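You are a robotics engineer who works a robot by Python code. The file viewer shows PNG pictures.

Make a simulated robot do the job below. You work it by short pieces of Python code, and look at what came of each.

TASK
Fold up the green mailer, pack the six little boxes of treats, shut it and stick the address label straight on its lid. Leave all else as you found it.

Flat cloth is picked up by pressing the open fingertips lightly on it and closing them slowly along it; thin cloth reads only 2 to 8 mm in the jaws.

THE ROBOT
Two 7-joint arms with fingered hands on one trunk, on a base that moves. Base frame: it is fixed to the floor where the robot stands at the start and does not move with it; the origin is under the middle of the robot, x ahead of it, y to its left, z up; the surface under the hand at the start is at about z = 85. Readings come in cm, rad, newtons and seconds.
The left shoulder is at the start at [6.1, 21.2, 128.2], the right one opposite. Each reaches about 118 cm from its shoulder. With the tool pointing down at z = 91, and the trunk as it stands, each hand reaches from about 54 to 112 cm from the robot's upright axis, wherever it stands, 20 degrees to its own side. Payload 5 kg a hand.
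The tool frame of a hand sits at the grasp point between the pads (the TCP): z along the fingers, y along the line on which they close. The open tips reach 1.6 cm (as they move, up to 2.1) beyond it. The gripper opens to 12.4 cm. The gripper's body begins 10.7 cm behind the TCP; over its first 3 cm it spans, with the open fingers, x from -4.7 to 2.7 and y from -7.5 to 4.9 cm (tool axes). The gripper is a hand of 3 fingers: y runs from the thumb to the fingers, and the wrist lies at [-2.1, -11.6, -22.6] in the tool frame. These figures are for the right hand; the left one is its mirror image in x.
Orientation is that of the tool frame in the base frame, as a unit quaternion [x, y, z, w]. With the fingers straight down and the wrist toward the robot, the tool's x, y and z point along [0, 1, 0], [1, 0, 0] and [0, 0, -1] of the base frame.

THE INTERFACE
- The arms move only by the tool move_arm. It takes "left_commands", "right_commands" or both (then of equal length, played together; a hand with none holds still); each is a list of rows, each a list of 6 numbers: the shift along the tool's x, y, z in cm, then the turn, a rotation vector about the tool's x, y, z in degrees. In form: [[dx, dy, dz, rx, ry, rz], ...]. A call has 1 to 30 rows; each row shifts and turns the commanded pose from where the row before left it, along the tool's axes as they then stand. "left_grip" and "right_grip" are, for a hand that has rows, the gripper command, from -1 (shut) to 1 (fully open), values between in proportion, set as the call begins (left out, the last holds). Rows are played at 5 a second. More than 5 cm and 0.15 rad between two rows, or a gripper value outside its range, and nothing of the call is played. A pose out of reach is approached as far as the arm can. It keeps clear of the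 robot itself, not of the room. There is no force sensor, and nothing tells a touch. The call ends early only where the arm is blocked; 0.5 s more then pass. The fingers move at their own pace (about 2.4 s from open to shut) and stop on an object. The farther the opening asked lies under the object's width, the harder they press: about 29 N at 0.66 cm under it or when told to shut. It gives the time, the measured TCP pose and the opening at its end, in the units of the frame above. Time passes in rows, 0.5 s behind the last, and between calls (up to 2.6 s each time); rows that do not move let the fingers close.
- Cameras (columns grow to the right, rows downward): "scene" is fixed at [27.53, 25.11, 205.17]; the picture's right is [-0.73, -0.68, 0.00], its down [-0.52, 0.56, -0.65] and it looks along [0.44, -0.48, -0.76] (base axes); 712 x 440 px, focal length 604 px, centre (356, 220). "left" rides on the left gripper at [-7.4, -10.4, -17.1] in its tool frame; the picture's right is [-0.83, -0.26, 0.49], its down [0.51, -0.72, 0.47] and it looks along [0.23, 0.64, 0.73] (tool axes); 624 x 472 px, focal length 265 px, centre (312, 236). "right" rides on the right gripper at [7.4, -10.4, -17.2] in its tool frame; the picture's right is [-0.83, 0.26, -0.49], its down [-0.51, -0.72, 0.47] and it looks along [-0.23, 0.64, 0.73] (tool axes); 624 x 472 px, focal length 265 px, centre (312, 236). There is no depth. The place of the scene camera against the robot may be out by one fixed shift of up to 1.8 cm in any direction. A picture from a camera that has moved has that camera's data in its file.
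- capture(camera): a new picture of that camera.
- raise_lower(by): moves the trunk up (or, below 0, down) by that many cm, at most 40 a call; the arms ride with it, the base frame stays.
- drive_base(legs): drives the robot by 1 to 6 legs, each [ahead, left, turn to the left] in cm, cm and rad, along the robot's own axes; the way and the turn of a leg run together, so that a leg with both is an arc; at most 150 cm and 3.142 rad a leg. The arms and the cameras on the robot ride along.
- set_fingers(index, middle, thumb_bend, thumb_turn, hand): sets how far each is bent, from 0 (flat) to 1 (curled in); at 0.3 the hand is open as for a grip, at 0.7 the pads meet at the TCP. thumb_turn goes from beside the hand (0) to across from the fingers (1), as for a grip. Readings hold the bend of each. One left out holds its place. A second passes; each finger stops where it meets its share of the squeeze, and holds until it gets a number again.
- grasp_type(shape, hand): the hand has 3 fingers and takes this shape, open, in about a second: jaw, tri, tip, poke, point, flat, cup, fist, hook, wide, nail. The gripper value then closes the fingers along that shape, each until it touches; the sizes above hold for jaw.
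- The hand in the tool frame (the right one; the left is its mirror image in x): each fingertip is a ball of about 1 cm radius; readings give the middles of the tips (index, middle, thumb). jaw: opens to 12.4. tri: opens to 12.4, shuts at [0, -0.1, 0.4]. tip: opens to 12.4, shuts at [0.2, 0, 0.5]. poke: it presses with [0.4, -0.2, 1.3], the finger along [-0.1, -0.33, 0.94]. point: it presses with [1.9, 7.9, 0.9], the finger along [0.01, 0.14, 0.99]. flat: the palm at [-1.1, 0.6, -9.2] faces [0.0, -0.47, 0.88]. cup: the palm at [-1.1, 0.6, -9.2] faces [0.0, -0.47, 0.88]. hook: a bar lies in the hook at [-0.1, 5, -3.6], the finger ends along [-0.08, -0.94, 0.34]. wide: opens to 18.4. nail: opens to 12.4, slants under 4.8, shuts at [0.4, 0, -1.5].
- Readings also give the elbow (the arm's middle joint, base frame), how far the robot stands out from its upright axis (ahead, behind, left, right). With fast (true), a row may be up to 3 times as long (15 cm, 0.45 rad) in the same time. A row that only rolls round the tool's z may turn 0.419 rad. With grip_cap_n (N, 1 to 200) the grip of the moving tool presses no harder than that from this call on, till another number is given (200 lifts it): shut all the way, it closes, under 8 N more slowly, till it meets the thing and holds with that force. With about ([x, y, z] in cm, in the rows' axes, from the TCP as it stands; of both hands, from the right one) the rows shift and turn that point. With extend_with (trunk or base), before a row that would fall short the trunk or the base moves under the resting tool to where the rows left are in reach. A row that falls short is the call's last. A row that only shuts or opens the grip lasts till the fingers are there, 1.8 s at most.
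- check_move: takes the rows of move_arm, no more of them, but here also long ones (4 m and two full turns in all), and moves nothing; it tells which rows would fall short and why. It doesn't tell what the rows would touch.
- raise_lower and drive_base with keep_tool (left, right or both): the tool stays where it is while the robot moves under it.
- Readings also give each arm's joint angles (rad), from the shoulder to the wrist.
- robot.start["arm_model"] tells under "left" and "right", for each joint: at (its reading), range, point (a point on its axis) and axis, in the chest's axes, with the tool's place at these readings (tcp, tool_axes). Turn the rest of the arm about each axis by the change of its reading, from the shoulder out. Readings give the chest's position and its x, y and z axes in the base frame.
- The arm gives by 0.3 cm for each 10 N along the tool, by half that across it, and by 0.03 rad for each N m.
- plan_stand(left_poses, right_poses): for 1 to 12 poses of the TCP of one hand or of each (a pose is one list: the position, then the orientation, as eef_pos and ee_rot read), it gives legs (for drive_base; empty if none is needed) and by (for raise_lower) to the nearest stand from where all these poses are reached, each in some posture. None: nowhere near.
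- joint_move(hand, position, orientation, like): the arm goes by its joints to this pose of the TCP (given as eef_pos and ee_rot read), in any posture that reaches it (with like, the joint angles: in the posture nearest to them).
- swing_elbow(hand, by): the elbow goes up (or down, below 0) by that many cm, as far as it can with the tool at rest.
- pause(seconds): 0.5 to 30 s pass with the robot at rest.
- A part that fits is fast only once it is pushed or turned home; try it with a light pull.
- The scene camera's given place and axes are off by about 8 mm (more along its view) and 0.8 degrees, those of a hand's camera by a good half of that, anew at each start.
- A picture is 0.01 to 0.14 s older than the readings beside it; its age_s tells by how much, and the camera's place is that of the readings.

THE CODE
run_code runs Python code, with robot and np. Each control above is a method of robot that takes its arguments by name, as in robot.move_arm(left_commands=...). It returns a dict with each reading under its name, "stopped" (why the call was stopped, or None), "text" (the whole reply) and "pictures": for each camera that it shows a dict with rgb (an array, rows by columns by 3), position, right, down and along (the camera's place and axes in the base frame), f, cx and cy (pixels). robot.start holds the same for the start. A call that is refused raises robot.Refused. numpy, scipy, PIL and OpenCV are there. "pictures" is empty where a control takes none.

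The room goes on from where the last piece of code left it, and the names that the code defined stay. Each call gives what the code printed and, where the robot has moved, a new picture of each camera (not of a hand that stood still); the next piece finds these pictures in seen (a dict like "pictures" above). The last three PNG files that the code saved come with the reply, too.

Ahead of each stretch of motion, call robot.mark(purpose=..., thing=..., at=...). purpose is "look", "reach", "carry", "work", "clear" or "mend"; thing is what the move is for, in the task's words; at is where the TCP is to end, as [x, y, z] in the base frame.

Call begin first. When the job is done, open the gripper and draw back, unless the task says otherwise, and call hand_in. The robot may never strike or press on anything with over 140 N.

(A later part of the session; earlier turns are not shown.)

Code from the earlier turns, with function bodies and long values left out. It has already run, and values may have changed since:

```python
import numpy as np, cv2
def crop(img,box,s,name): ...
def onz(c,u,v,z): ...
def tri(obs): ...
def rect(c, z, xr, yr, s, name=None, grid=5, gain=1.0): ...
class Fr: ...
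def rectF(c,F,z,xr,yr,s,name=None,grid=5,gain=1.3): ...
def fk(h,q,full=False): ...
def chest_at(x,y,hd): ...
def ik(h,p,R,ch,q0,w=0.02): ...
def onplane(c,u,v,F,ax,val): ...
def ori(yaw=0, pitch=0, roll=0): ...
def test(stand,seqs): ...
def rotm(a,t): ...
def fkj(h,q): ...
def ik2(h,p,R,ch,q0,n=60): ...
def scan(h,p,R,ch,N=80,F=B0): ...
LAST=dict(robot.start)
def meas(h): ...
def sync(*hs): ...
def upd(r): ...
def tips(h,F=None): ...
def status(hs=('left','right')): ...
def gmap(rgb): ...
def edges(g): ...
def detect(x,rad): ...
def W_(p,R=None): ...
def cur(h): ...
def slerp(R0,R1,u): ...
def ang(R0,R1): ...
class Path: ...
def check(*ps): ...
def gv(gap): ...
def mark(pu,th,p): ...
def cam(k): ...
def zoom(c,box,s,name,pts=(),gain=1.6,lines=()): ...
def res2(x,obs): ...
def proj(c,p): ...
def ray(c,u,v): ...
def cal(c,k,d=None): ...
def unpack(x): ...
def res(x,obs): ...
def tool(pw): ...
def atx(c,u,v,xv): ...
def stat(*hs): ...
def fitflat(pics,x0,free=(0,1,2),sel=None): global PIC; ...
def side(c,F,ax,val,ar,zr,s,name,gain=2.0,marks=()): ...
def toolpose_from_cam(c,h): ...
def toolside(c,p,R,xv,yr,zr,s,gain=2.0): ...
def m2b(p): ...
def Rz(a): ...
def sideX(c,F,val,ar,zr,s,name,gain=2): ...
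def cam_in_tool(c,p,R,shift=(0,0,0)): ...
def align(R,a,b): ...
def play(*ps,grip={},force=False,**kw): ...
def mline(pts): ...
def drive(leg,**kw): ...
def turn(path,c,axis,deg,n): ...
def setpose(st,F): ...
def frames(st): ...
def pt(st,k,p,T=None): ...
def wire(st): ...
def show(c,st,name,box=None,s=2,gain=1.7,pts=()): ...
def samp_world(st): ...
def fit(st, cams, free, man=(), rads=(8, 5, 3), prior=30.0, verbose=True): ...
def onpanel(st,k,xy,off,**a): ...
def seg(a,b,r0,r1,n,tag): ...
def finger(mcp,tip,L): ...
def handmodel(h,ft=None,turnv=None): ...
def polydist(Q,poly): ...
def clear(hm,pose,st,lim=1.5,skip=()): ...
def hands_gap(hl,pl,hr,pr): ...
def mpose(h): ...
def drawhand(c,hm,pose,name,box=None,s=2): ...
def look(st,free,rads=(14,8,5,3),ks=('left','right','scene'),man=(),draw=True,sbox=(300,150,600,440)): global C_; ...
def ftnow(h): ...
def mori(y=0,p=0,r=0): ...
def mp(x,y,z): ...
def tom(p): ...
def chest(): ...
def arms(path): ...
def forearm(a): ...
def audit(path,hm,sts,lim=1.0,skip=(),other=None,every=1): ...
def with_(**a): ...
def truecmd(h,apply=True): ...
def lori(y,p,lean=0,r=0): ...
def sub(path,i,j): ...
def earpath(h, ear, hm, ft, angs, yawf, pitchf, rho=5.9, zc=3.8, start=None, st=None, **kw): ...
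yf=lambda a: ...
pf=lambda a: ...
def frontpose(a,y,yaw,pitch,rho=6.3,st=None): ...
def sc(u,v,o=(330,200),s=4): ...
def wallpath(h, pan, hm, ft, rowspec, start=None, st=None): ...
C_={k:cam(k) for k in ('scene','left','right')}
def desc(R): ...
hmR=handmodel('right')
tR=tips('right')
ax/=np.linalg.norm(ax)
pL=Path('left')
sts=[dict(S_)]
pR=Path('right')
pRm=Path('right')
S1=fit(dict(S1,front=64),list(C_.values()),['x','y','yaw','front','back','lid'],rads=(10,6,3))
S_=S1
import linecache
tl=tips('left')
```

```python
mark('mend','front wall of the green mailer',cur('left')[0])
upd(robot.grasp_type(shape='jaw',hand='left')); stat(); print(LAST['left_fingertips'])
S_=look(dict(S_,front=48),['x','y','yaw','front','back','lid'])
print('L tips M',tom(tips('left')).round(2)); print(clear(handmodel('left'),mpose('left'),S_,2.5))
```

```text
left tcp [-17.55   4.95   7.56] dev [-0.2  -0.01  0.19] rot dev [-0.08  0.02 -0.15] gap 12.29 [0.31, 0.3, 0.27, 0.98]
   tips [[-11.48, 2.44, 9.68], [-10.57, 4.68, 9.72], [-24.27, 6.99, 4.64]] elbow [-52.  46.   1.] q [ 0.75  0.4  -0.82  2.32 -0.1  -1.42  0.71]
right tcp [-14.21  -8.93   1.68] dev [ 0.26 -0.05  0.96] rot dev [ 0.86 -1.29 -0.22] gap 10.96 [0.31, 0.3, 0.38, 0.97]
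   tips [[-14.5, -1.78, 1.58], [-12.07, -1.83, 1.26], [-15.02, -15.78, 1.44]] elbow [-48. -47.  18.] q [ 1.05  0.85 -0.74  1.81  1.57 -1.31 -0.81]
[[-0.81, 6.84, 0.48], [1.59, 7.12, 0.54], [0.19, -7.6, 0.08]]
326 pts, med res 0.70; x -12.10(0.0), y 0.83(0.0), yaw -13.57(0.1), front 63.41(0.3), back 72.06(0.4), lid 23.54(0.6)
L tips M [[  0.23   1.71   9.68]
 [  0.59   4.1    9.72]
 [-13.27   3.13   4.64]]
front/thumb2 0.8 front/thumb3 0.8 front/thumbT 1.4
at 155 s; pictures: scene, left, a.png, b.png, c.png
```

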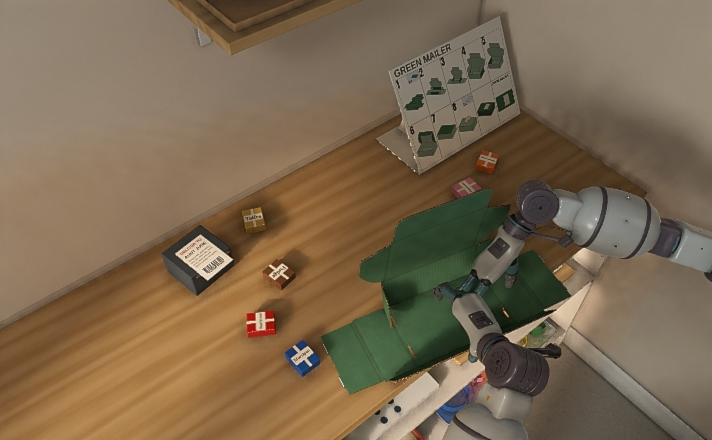

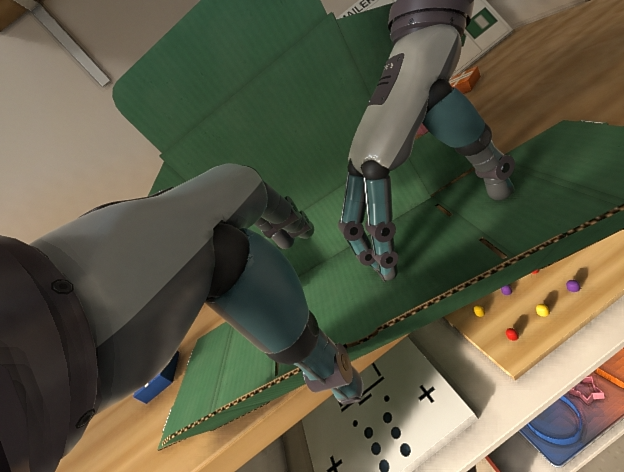

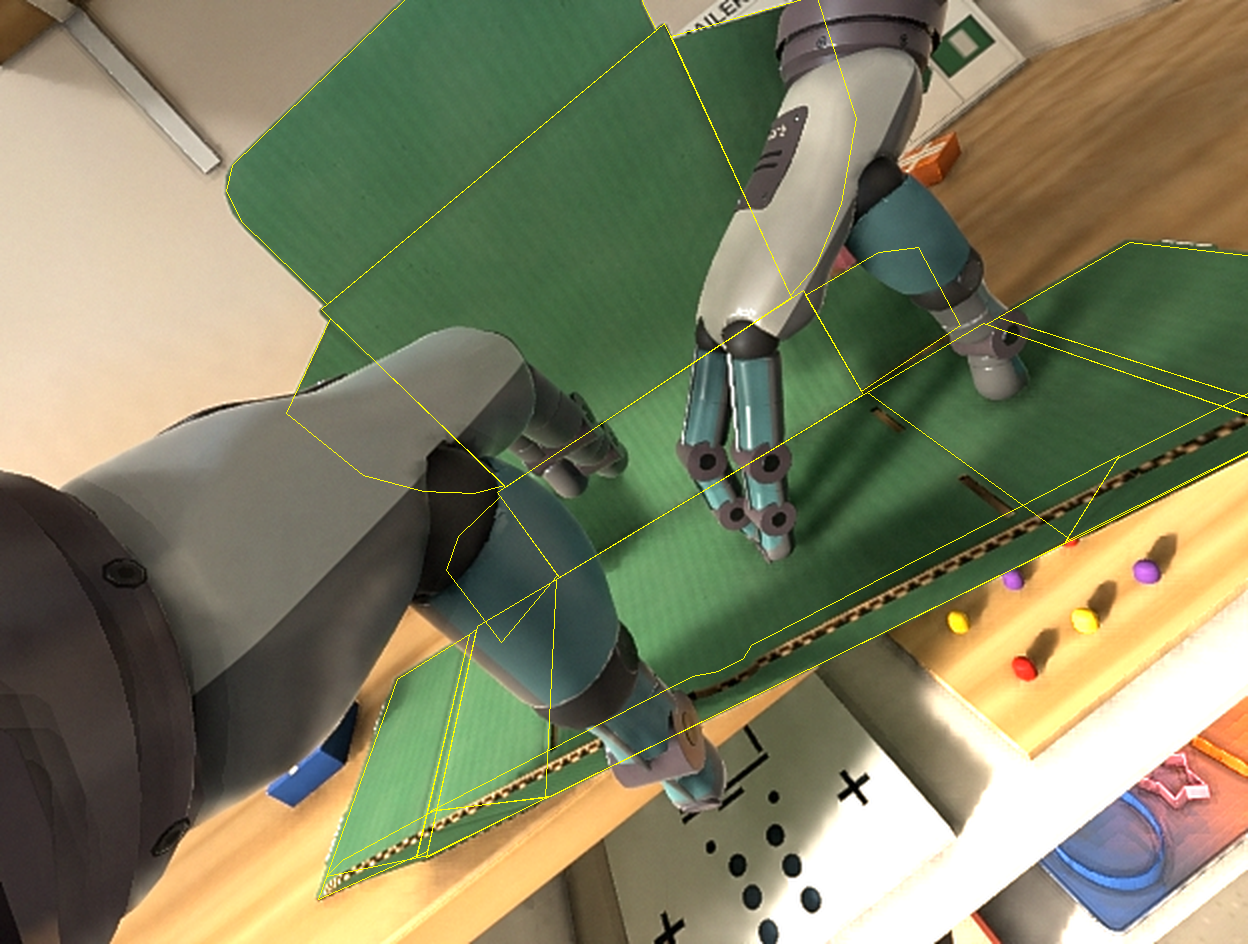

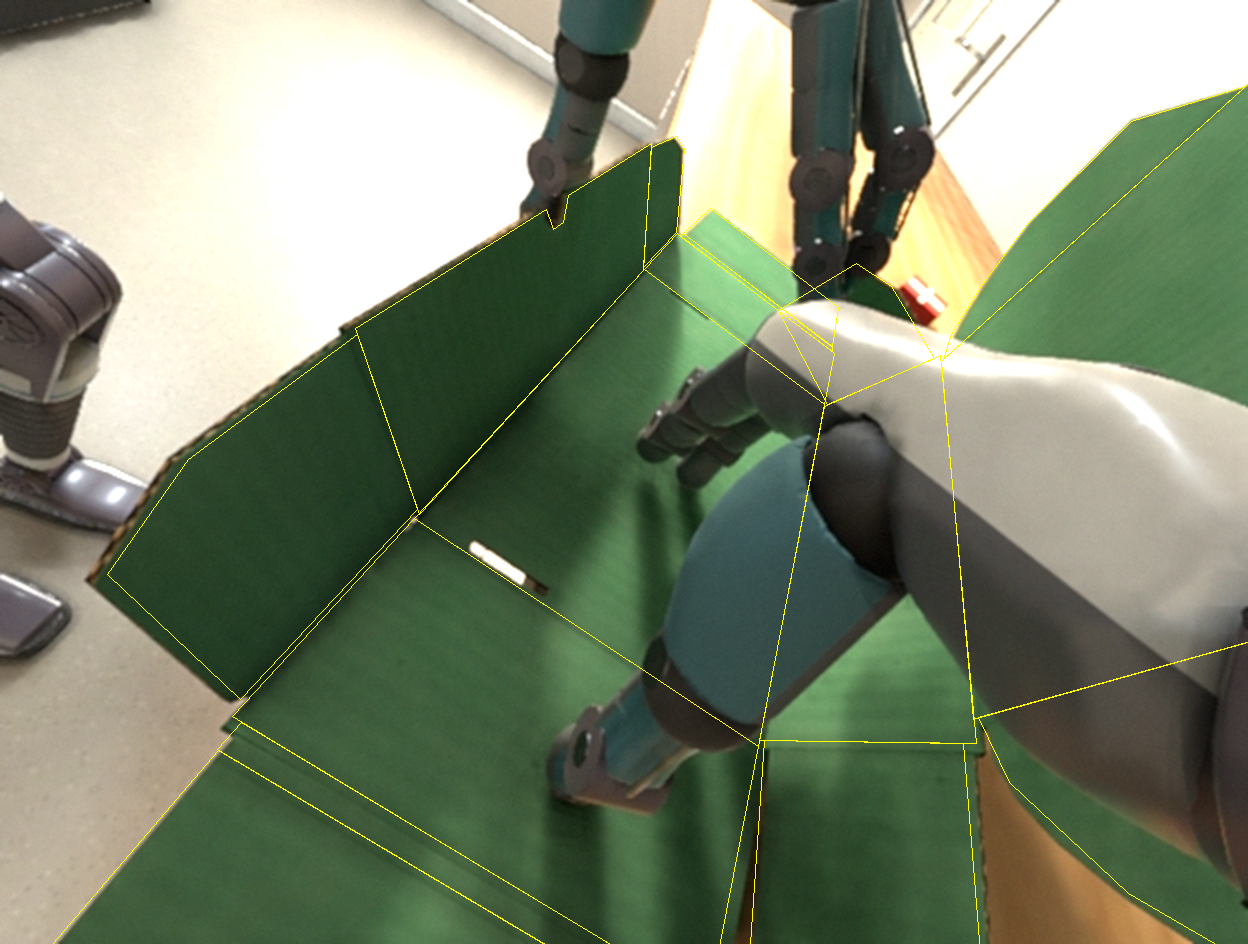

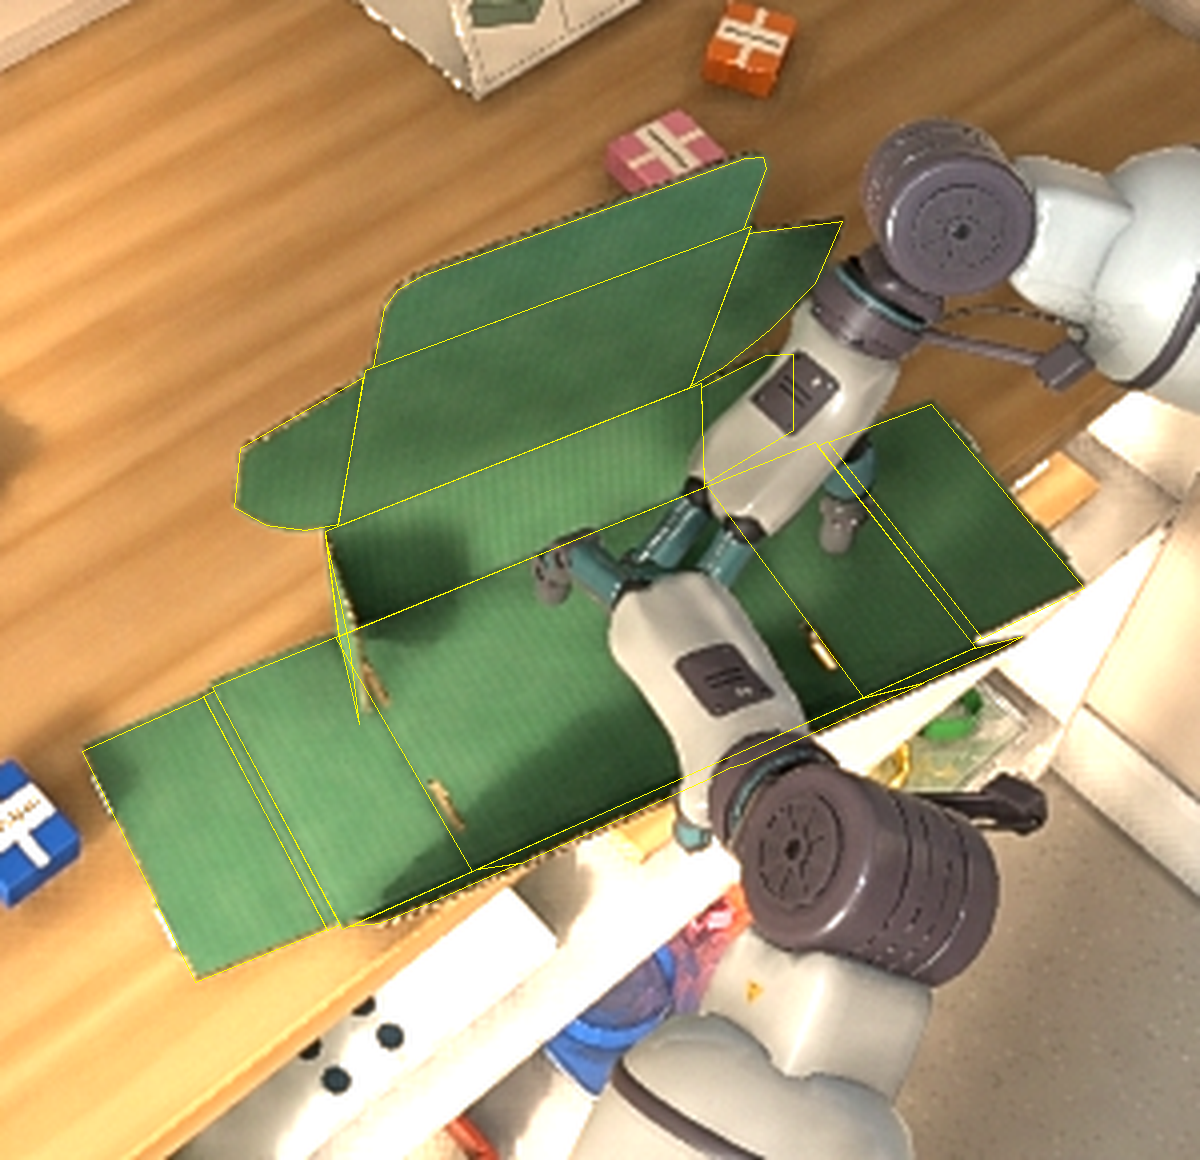

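```python
def jawft(h,gap):
    u=gap/12.4; sx=-1 if h=='left' else 1
    o=np.array([[.93,7.1,.37],[-1.57,7.2,.47],[.07,-7.16,.25]]); c=np.array([[.8,1,.5],[-1.6,1,.5],[0,-1.1,.4]])
    f=c+(o-c)*u; f[:,0]*=sx; return f
pL=Path('left'); sts=[dict(S_)]; gaps=[12.4]
for i,(a,pi) in enumerate([(62,22),(72,22),(83,22),(94,22),(105,21),(115,21),(124,20),(132,19)]):
    g=max(7,12.4-1.05*(i+1)); gaps.append(g); ft=jawft('left',g)
    s=dict(S_,front=a); sts.append(s); pL.to(pt(s,'front',(-8.15-5.6,3.3,-1.2)),mori(-2,pi),about=ft[2],n=1)
hmR=handmodel('right')
for (p,R),g,s in zip(pL.P,gaps,sts):
    hm=handmodel('left',jawft('left',g)); print(tom(p).round(1),tom(p+R@jawft('left',g)[2]).round(1),hands_gap(hm,(p,R),hmR,mpose('right')),clear(hm,(p,R),s,1.2),'|',clear(hmR,mpose('right'),s,1.5,skip=('base','sideR')))
mark('work','front wall of the green mailer',pL.P[-1][0])
play(pL,grip={'left':gv(7)}); stat(); print(LAST['left_fingertips'])
S1=look(dict(S_,front=126),['x','y','yaw','front','back','lid'])
print('L tips M',tom(tips('left')).round(2))
```

```text
[-6.1  2.8  7.4] [-12.6   2.9   4.5] (3.8, 'indexT', 'middle1') front/thumb2 0.3 front/thumb3 0.3 front/thumbT 0.9 | flapR/wrist -0.4 flapR/flange 1.1
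[-5.8  3.2  7.2] [-11.8   3.3   4.5] (4.0, 'indexT', 'middle1') front/thumb2 -0.3 front/thumb3 -0.3 front/thumbT 0.1 | flapR/wrist -0.4 flapR/flange 1.1
[-5.4  3.2  7.6] [-11.    3.3   5.1] (4.1, 'indexT', 'middle1') front/thumbT 0.1 front/thumb3 0.2 front/thumb2 0.5 | flapR/wrist -0.4 flapR/flange 1.1
[-4.9  3.2  7.9] [-10.    3.3   5.5] (4.2, 'indexT', 'middle1') front/thumbT 0.1 front/thumb3 0.6 | flapR/wrist -0.4 flapR/flange 1.1
[-4.3  3.2  8. ] [-9.   3.3  5.8] (4.2, 'indexT', 'middle1') front/thumbT 0.1 front/thumb3 1.0 | flapR/wrist -0.4 flapR/flange 1.1
[-3.7  3.2  7.8] [-7.9  3.3  5.8] (4.0, 'indexT', 'middle1') front/thumbT 0.1 front/thumb3 1.2 | flapR/wrist -0.4 flapR/flange 1.1
[-2.8  3.2  7.6] [-6.9  3.3  5.7] (3.9, 'indexT', 'middle1') front/thumbT 0.1 | flapR/wrist -0.4 flapR/flange 1.1
[-1.9  3.2  7.3] [-6.   3.3  5.4] (3.8, 'indexT', 'middle1') front/thumbT 0.1 | flapR/wrist -0.4 flapR/flange 1.1 front/index1 1.2 front/index2 1.2
[-1.1  3.2  6.8] [-5.3  3.3  5.1] (3.9, 'indexT', 'middle1') front/thumbT 0.1 | flapR/wrist -0.4 front/index2 0.4 front/index1 0.5 flapR/flange 1.1 front/index3 1.3
left tcp [-12.58   4.31   7.08] dev [-0.13  0.1   0.25] rot dev [0.09 0.28 0.09] gap 9.0 [0.48, 0.46, 0.35, 0.98]
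   tips [[-8.64, 2.44, 8.06], [-7.8, 4.57, 8.18], [-18.09, 5.76, 4.7]] elbow [-49.  44.   2.] q [ 0.83  0.36 -0.78  2.2   0.01 -1.42  0.67]
right tcp [-14.21  -8.94   1.69] dev [ 0.25 -0.06  0.97] rot dev [ 1.09 -1.28 -0.23] gap 10.96 [0.31, 0.3, 0.38, 0.97]
   tips [[-14.51, -1.79, 1.62], [-12.08, -1.84, 1.29], [-15.03, -15.79, 1.42]] elbow [-48. -47.  18.] q [ 1.05  0.85 -0.74  1.81  1.57 -1.3  -0.81]
[[-0.75, 4.38, 0.45], [1.53, 4.65, 0.41], [-0.07, -6.16, 0.43]]
280 pts, med res 0.56; x -11.91(0.0), y 0.77(0.0), yaw -13.47(0.1), front 129.90(0.8), back 72.20(0.4), lid 23.95(0.7)
L tips M [[ 2.99  2.37  8.06]
 [ 3.31  4.64  8.18]
 [-6.97  3.38  4.7 ]]
at 160 s; pictures: scene, left, a.png, b.png, c.png
```

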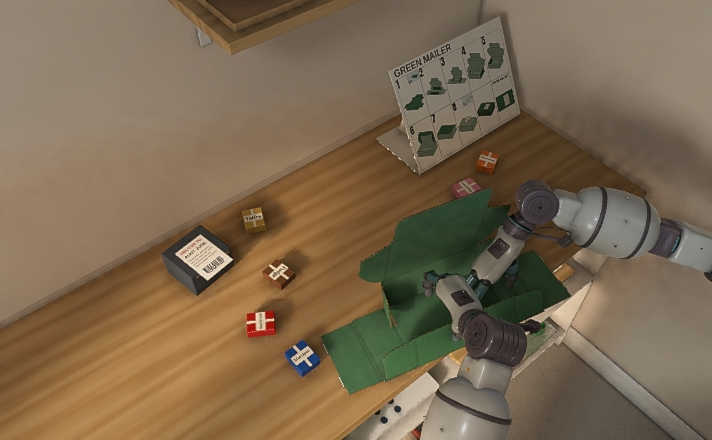

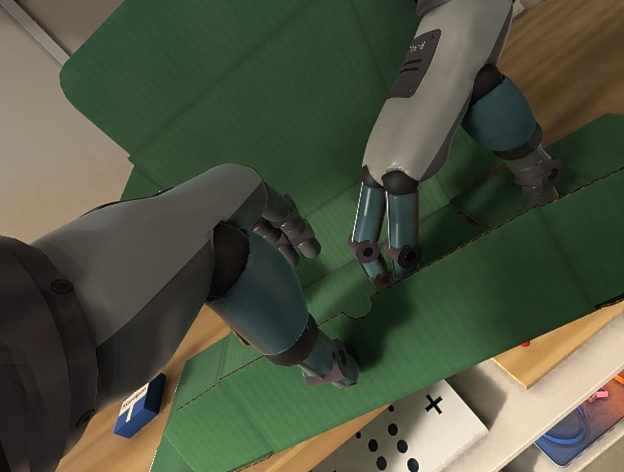

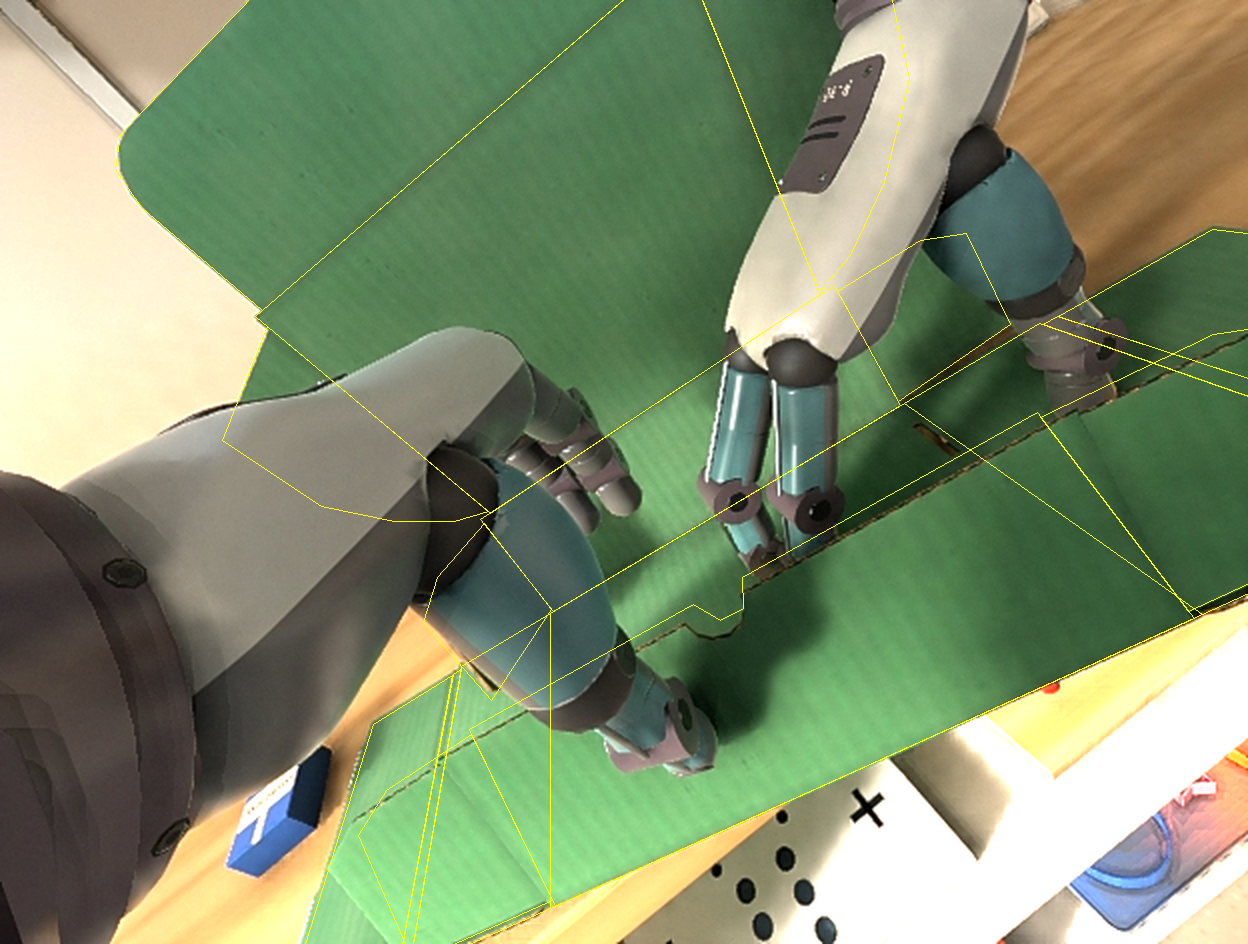

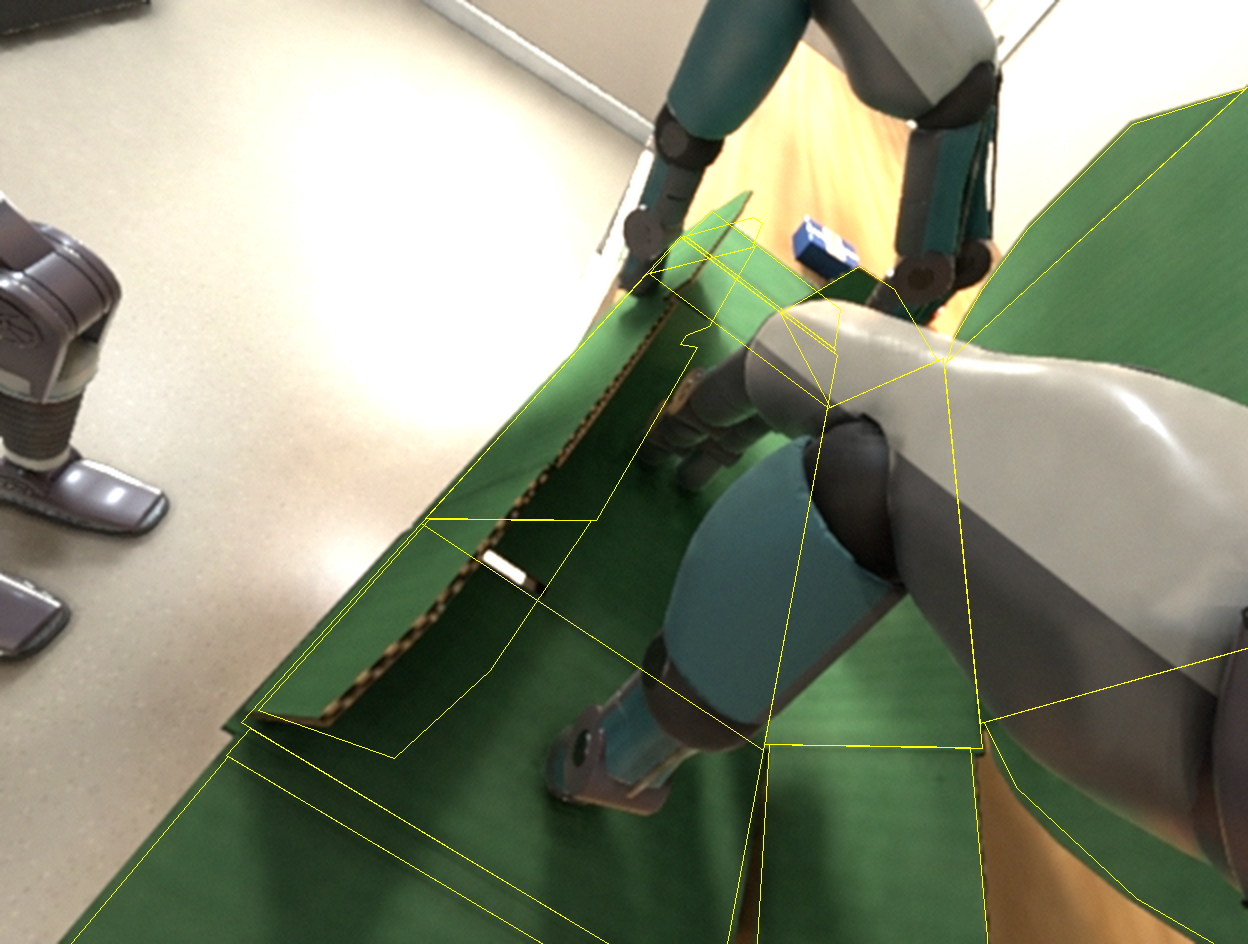

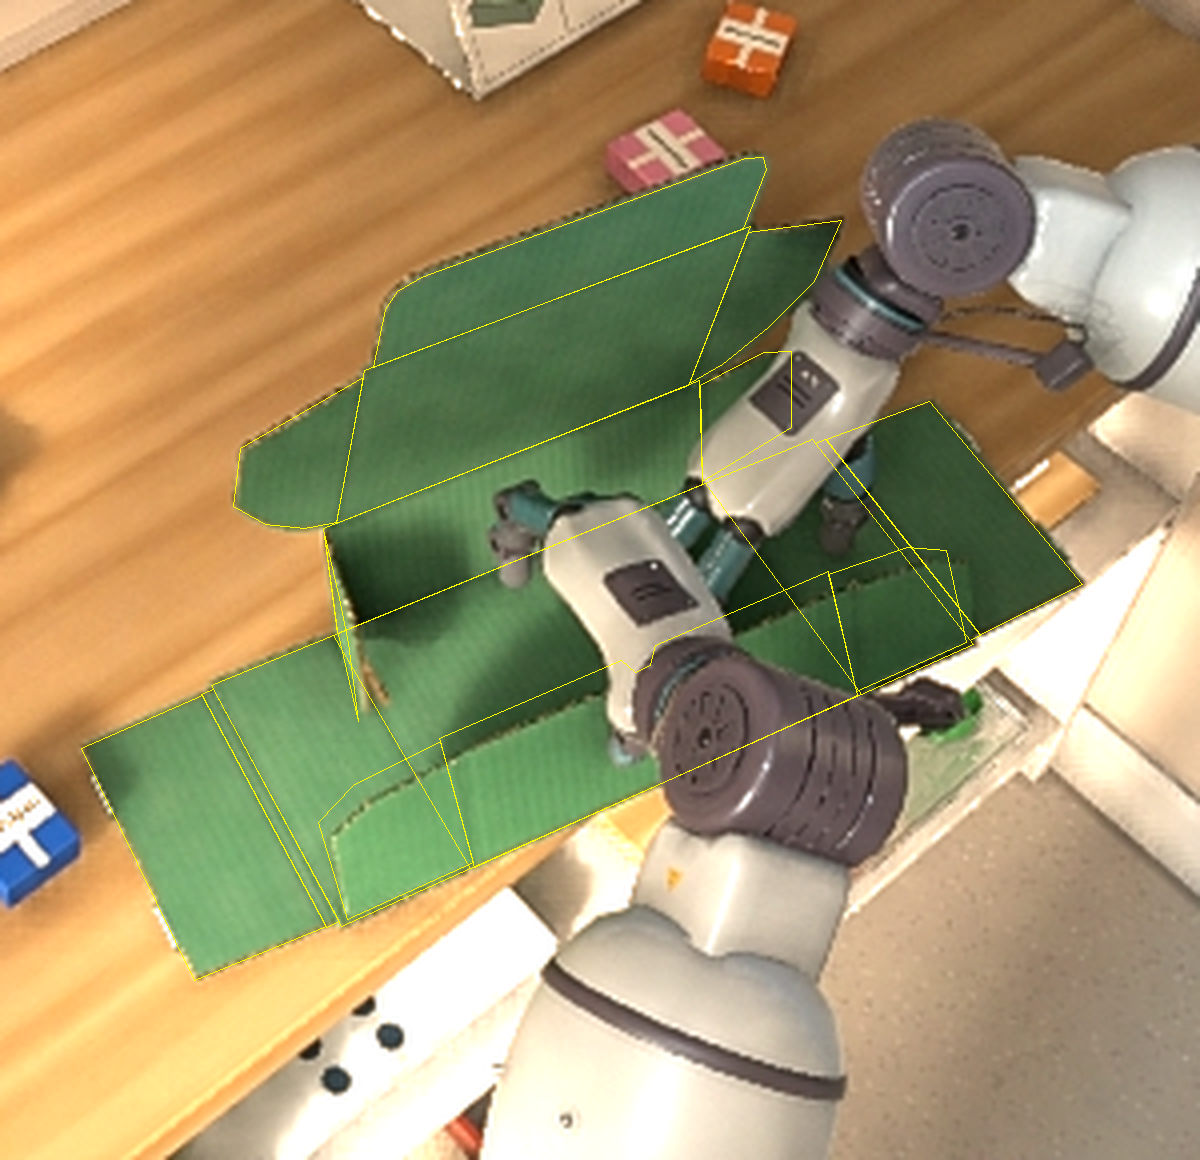

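```python
S_=dict(S1,front=118)
ft7=jawft('left',7); ftd=ft7.copy(); ftd[2]=[-0.05,-5.9,0.43]
pL=Path('left'); sts=[dict(S_)]
for a,pi in [(125,18),(131,17),(136,16)]:
    s=dict(S_,front=a); sts.append(s); pL.to(pt(s,'front',(-8.15-5.5,3.3,-1.15)),mori(-2,pi),about=ftd[2],n=1)
hm=handmodel('left',ftd); pRm=Path('right',mpose('right'))
audit(pL,hm,sts,1.5,other=(handmodel('right'),pRm))
mark('work','front wall of the green mailer',pL.P[-1][0])
play(pL); stat(); print(LAST['left_fingertips'])
t=tom(tips('left'))[2]; r_=np.array([t[0]+8.15,t[2]-.1]); print(t,'wall',180-np.degrees(np.arctan2(r_[1],r_[0]))+np.degrees(np.arcsin(1.15/np.linalg.norm(r_))))
C_={k:cam(k) for k in ('left','right','scene')}
s=dict(S_,front=133); show(C_['left'],s,'a.png'); show(C_['right'],s,'b.png')
```

```text
0 el [-49.  44.   2.] m0.32   (3.9, 'indexT', 'middle1') front/thumbT -0.3 front/thumb3 0.7
1 el [-48.  44.   3.] m0.34    front/thumbT 0.0 front/thumb3 1.1
2 el [-47.  43.   3.] m0.36    front/thumbT 0.0 front/thumb3 1.2
3 el [-47.  43.   3.] m0.38    front/thumbT 0.0 front/thumb3 1.3
left tcp [-10.8    3.77   6.83] dev [-0.16  0.06  0.04] rot dev [-0.14  0.22  0.13] gap 9.0 [0.47, 0.46, 0.35, 0.98]
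   tips [[-6.7, 1.85, 7.58], [-5.97, 4.04, 7.7], [-16.7, 5.36, 4.73]] elbow [-47.  43.   3.] q [ 0.88  0.33 -0.78  2.14  0.07 -1.45  0.66]
right tcp [-14.21  -8.92   1.65] dev [ 0.26 -0.04  0.93] rot dev [ 0.86 -1.17 -0.11] gap 10.94 [0.31, 0.3, 0.38, 0.97]
   tips [[-14.52, -1.77, 1.55], [-12.06, -1.81, 1.42], [-15.01, -15.77, 1.41]] elbow [-47. -47.  18.] q [ 1.06  0.84 -0.75  1.82  1.57 -1.31 -0.81]
[[-0.77, 4.49, 0.5], [1.53, 4.65, 0.41], [-0.02, -6.45, 0.35]]
[-5.72  3.35  4.73] wall 130.3365195450126
at 163 s; pictures: scene, left, a.png, b.png
```

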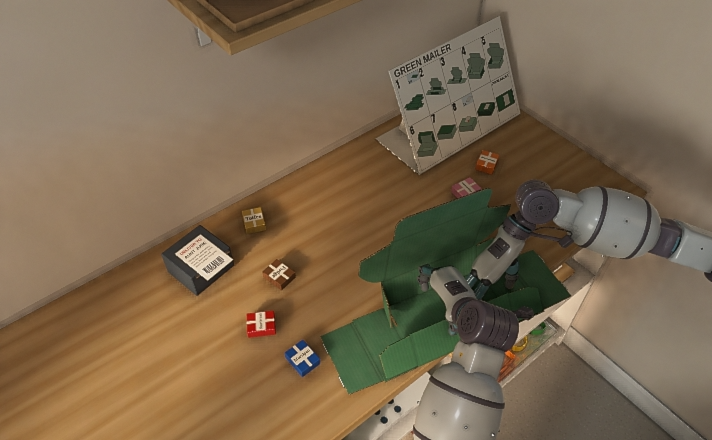

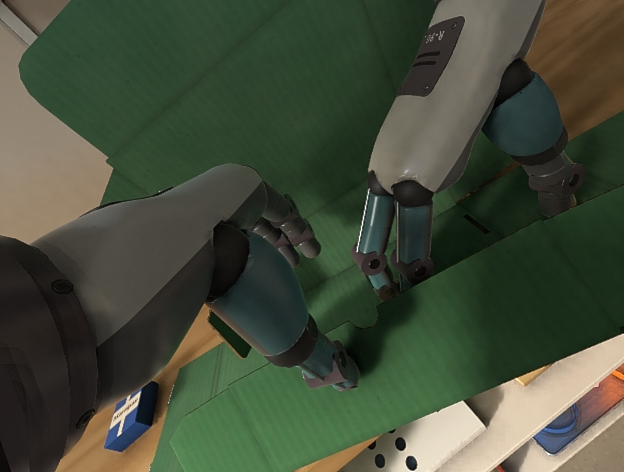

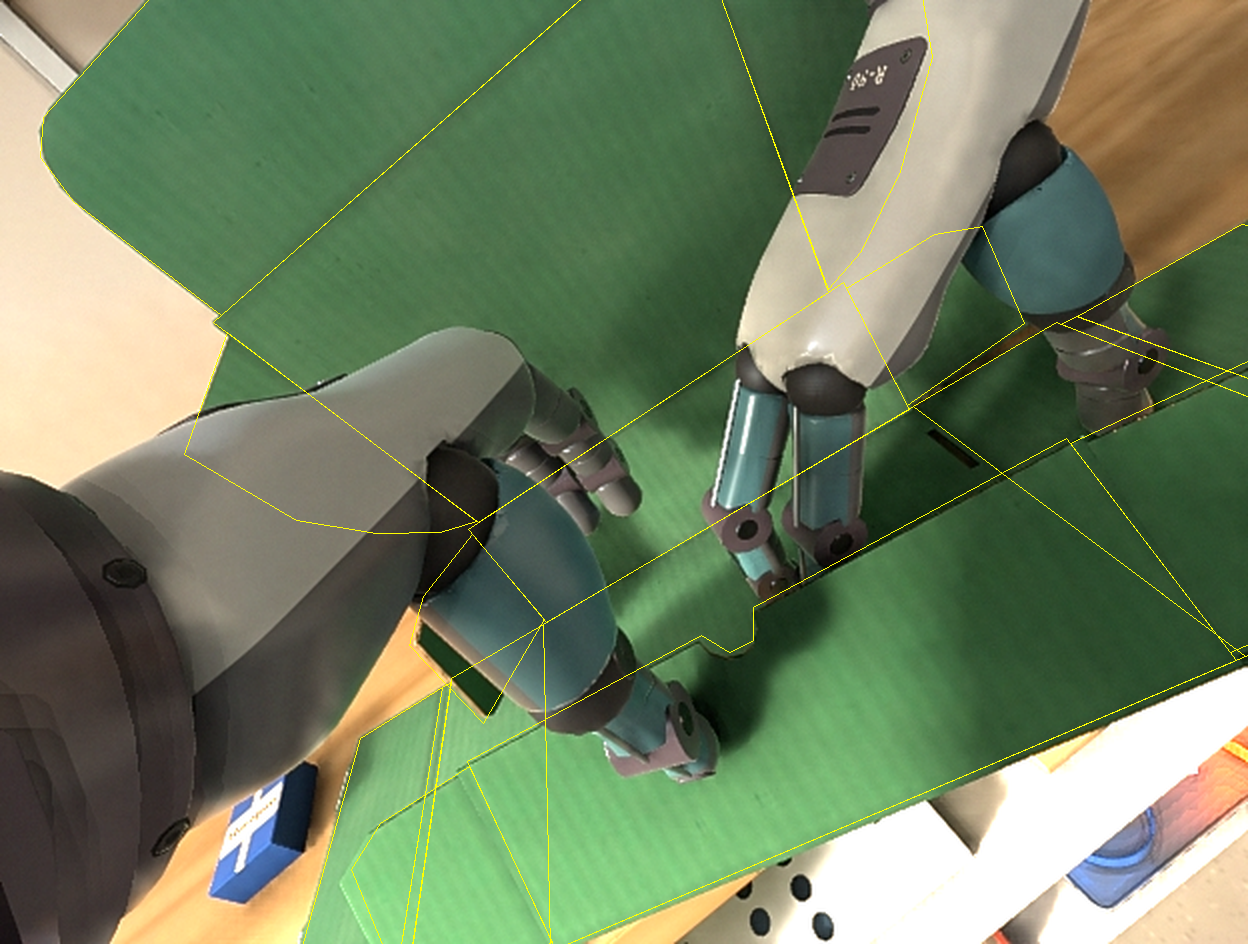

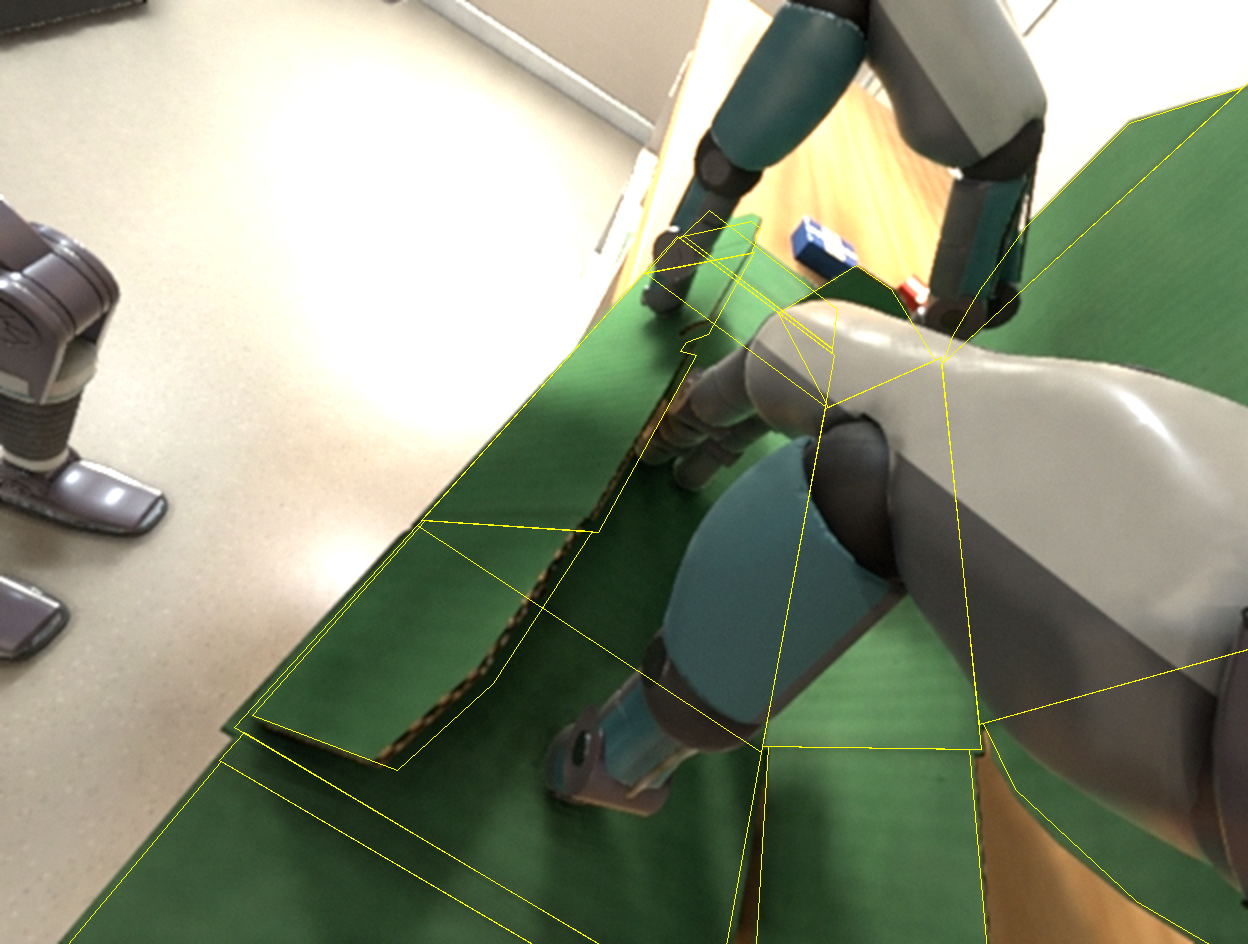

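```python
pL=Path('left'); p0,R0=pL.P[0]; Rm=Rz(S_['yaw'])
pL.to(p0+Rm@[0.5,0,-0.25],n=1).to(p0+Rm@[0.9,0,-0.55],n=1).wait(4)
mark('work','front wall of the green mailer',pL.P[-1][0])
play(pL); print(LAST['left_fingertips'])
t=tom(tips('left'))[2]; r_=np.array([t[0]+8.15,t[2]-.1]); print(t,'wall',180-np.degrees(np.arctan2(r_[1],r_[0]))+np.degrees(np.arcsin(1.15/np.linalg.norm(r_))))
# way on to the ear (planned only)
pL=Path('left'); sts=[dict(S_,front=137)]
for a,y,rho,off,yw,pi,k in [(120,4.0,5.5,1.15,-3,18,.6),(102,5.5,5.4,1.15,-5,20,.4),(86,8,5.2,1.2,-8,22,.2),(74,11,4.8,1.4,-12,24,0),(70,14.2,4.3,1.9,-16,26,0),(70,17,3.9,2.1,-20,28,0),(70,18.3,3.8,1.9,-23,29,0)]:
    s=dict(S_,front=a); sts.append(s); f=ft7[2]+k*(ftd[2]-ft7[2]); pL.to(pt(s,'front',(-8.15-rho,y,-off)),mori(yw,pi),about=f,n=1)
hm7=handmodel('left',ft7); audit(pL,hm7,sts,1.5,other=(handmodel('right'),pRm))
```

```text
[[-0.86, 3.52, 0.37], [1.55, 4.03, 0.35], [0.13, -6.01, 0.37]]
[-4.55  3.28  4.5 ] wall 140.96415118384246
0 el [-47.  43.   3.] m0.41    front/thumbT -0.8 front/thumb3 -0.0 front/thumb2 1.4
1 el [-48.  45.   3.] m0.32    front/thumbT -0.5 front/thumb3 0.8
2 el [-50.  48.   3.] m0.25    front/thumbT -0.4 front/thumb3 0.6
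3 el [-53.  52.   4.] m0.20    front/thumbT -0.2 front/thumb3 0.6 front/thumb2 1.4
4 el [-56.  57.   6.] m0.18    front/thumbT 0.3 front/thumb3 0.8 earFL/thumbT 0.9 earFL/thumb3 1.2 front/thumb2 1.4
5 el [-58.  61.   9.] m0.19    earFL/thumbT 0.8 earFL/thumb3 1.3 front/thumbT 1.4
6 el [-60.  65.  12.] m0.22    earFL/thumbT 1.0 earFL/thumb3 1.5
7 el [-60.  67.  14.] m0.25    earFL/thumbT 0.8 earFL/thumb3 1.3
at 166 s; pictures: scene, left
```

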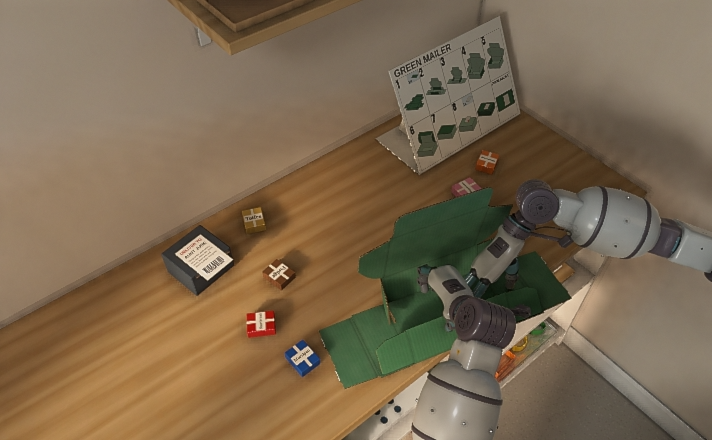

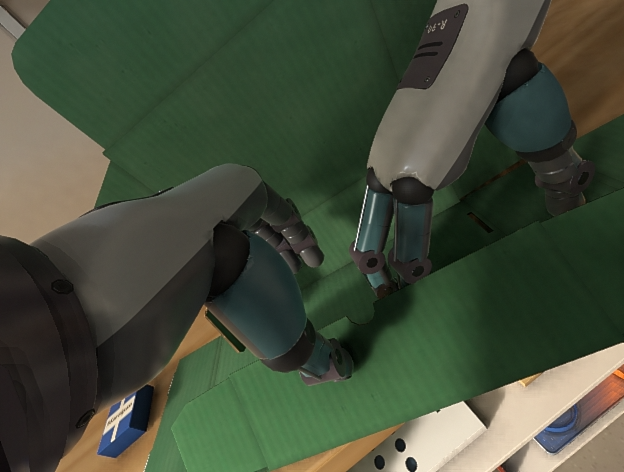

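```python
stat()
S1=look(dict(S_,front=138,tilt=2),['x','y','yaw','z','tilt','rollx','back','lid'])
```

```text
left tcp [-10.12   3.38   6.46] dev [-0.37 -0.13  0.22] rot dev [-0.09  0.55 -0.1 ] gap 7.8 [0.54, 0.51, 0.4, 0.99]
   tips [[-6.99, 1.61, 7.05], [-5.87, 3.8, 7.19], [-15.57, 5.02, 4.5]] elbow [-46.  43.   3.] q [ 0.89  0.33 -0.78  2.11  0.07 -1.44  0.65]
right tcp [-14.11  -8.83   1.6 ] dev [0.35 0.05 0.88] rot dev [ 1.05 -1.16 -1.04] gap 11.2 [0.29, 0.3, 0.38, 0.97]
   tips [[-14.09, -1.5, 1.66], [-11.76, -1.93, 1.23], [-15.1, -15.61, 1.26]] elbow [-48. -47.  18.] q [ 1.05  0.85 -0.74  1.81  1.57 -1.3  -0.8 ]
267 pts, med res 0.34; x -11.12(0.0), y 0.62(0.0), yaw -17.76(0.0), z 0.34(0.0), tilt 0.50(0.2), rollx -0.20(0.1), back 84.10(1.9), lid 6.77(2.6)
at 169 s; pictures: a.png, b.png, c.png
```

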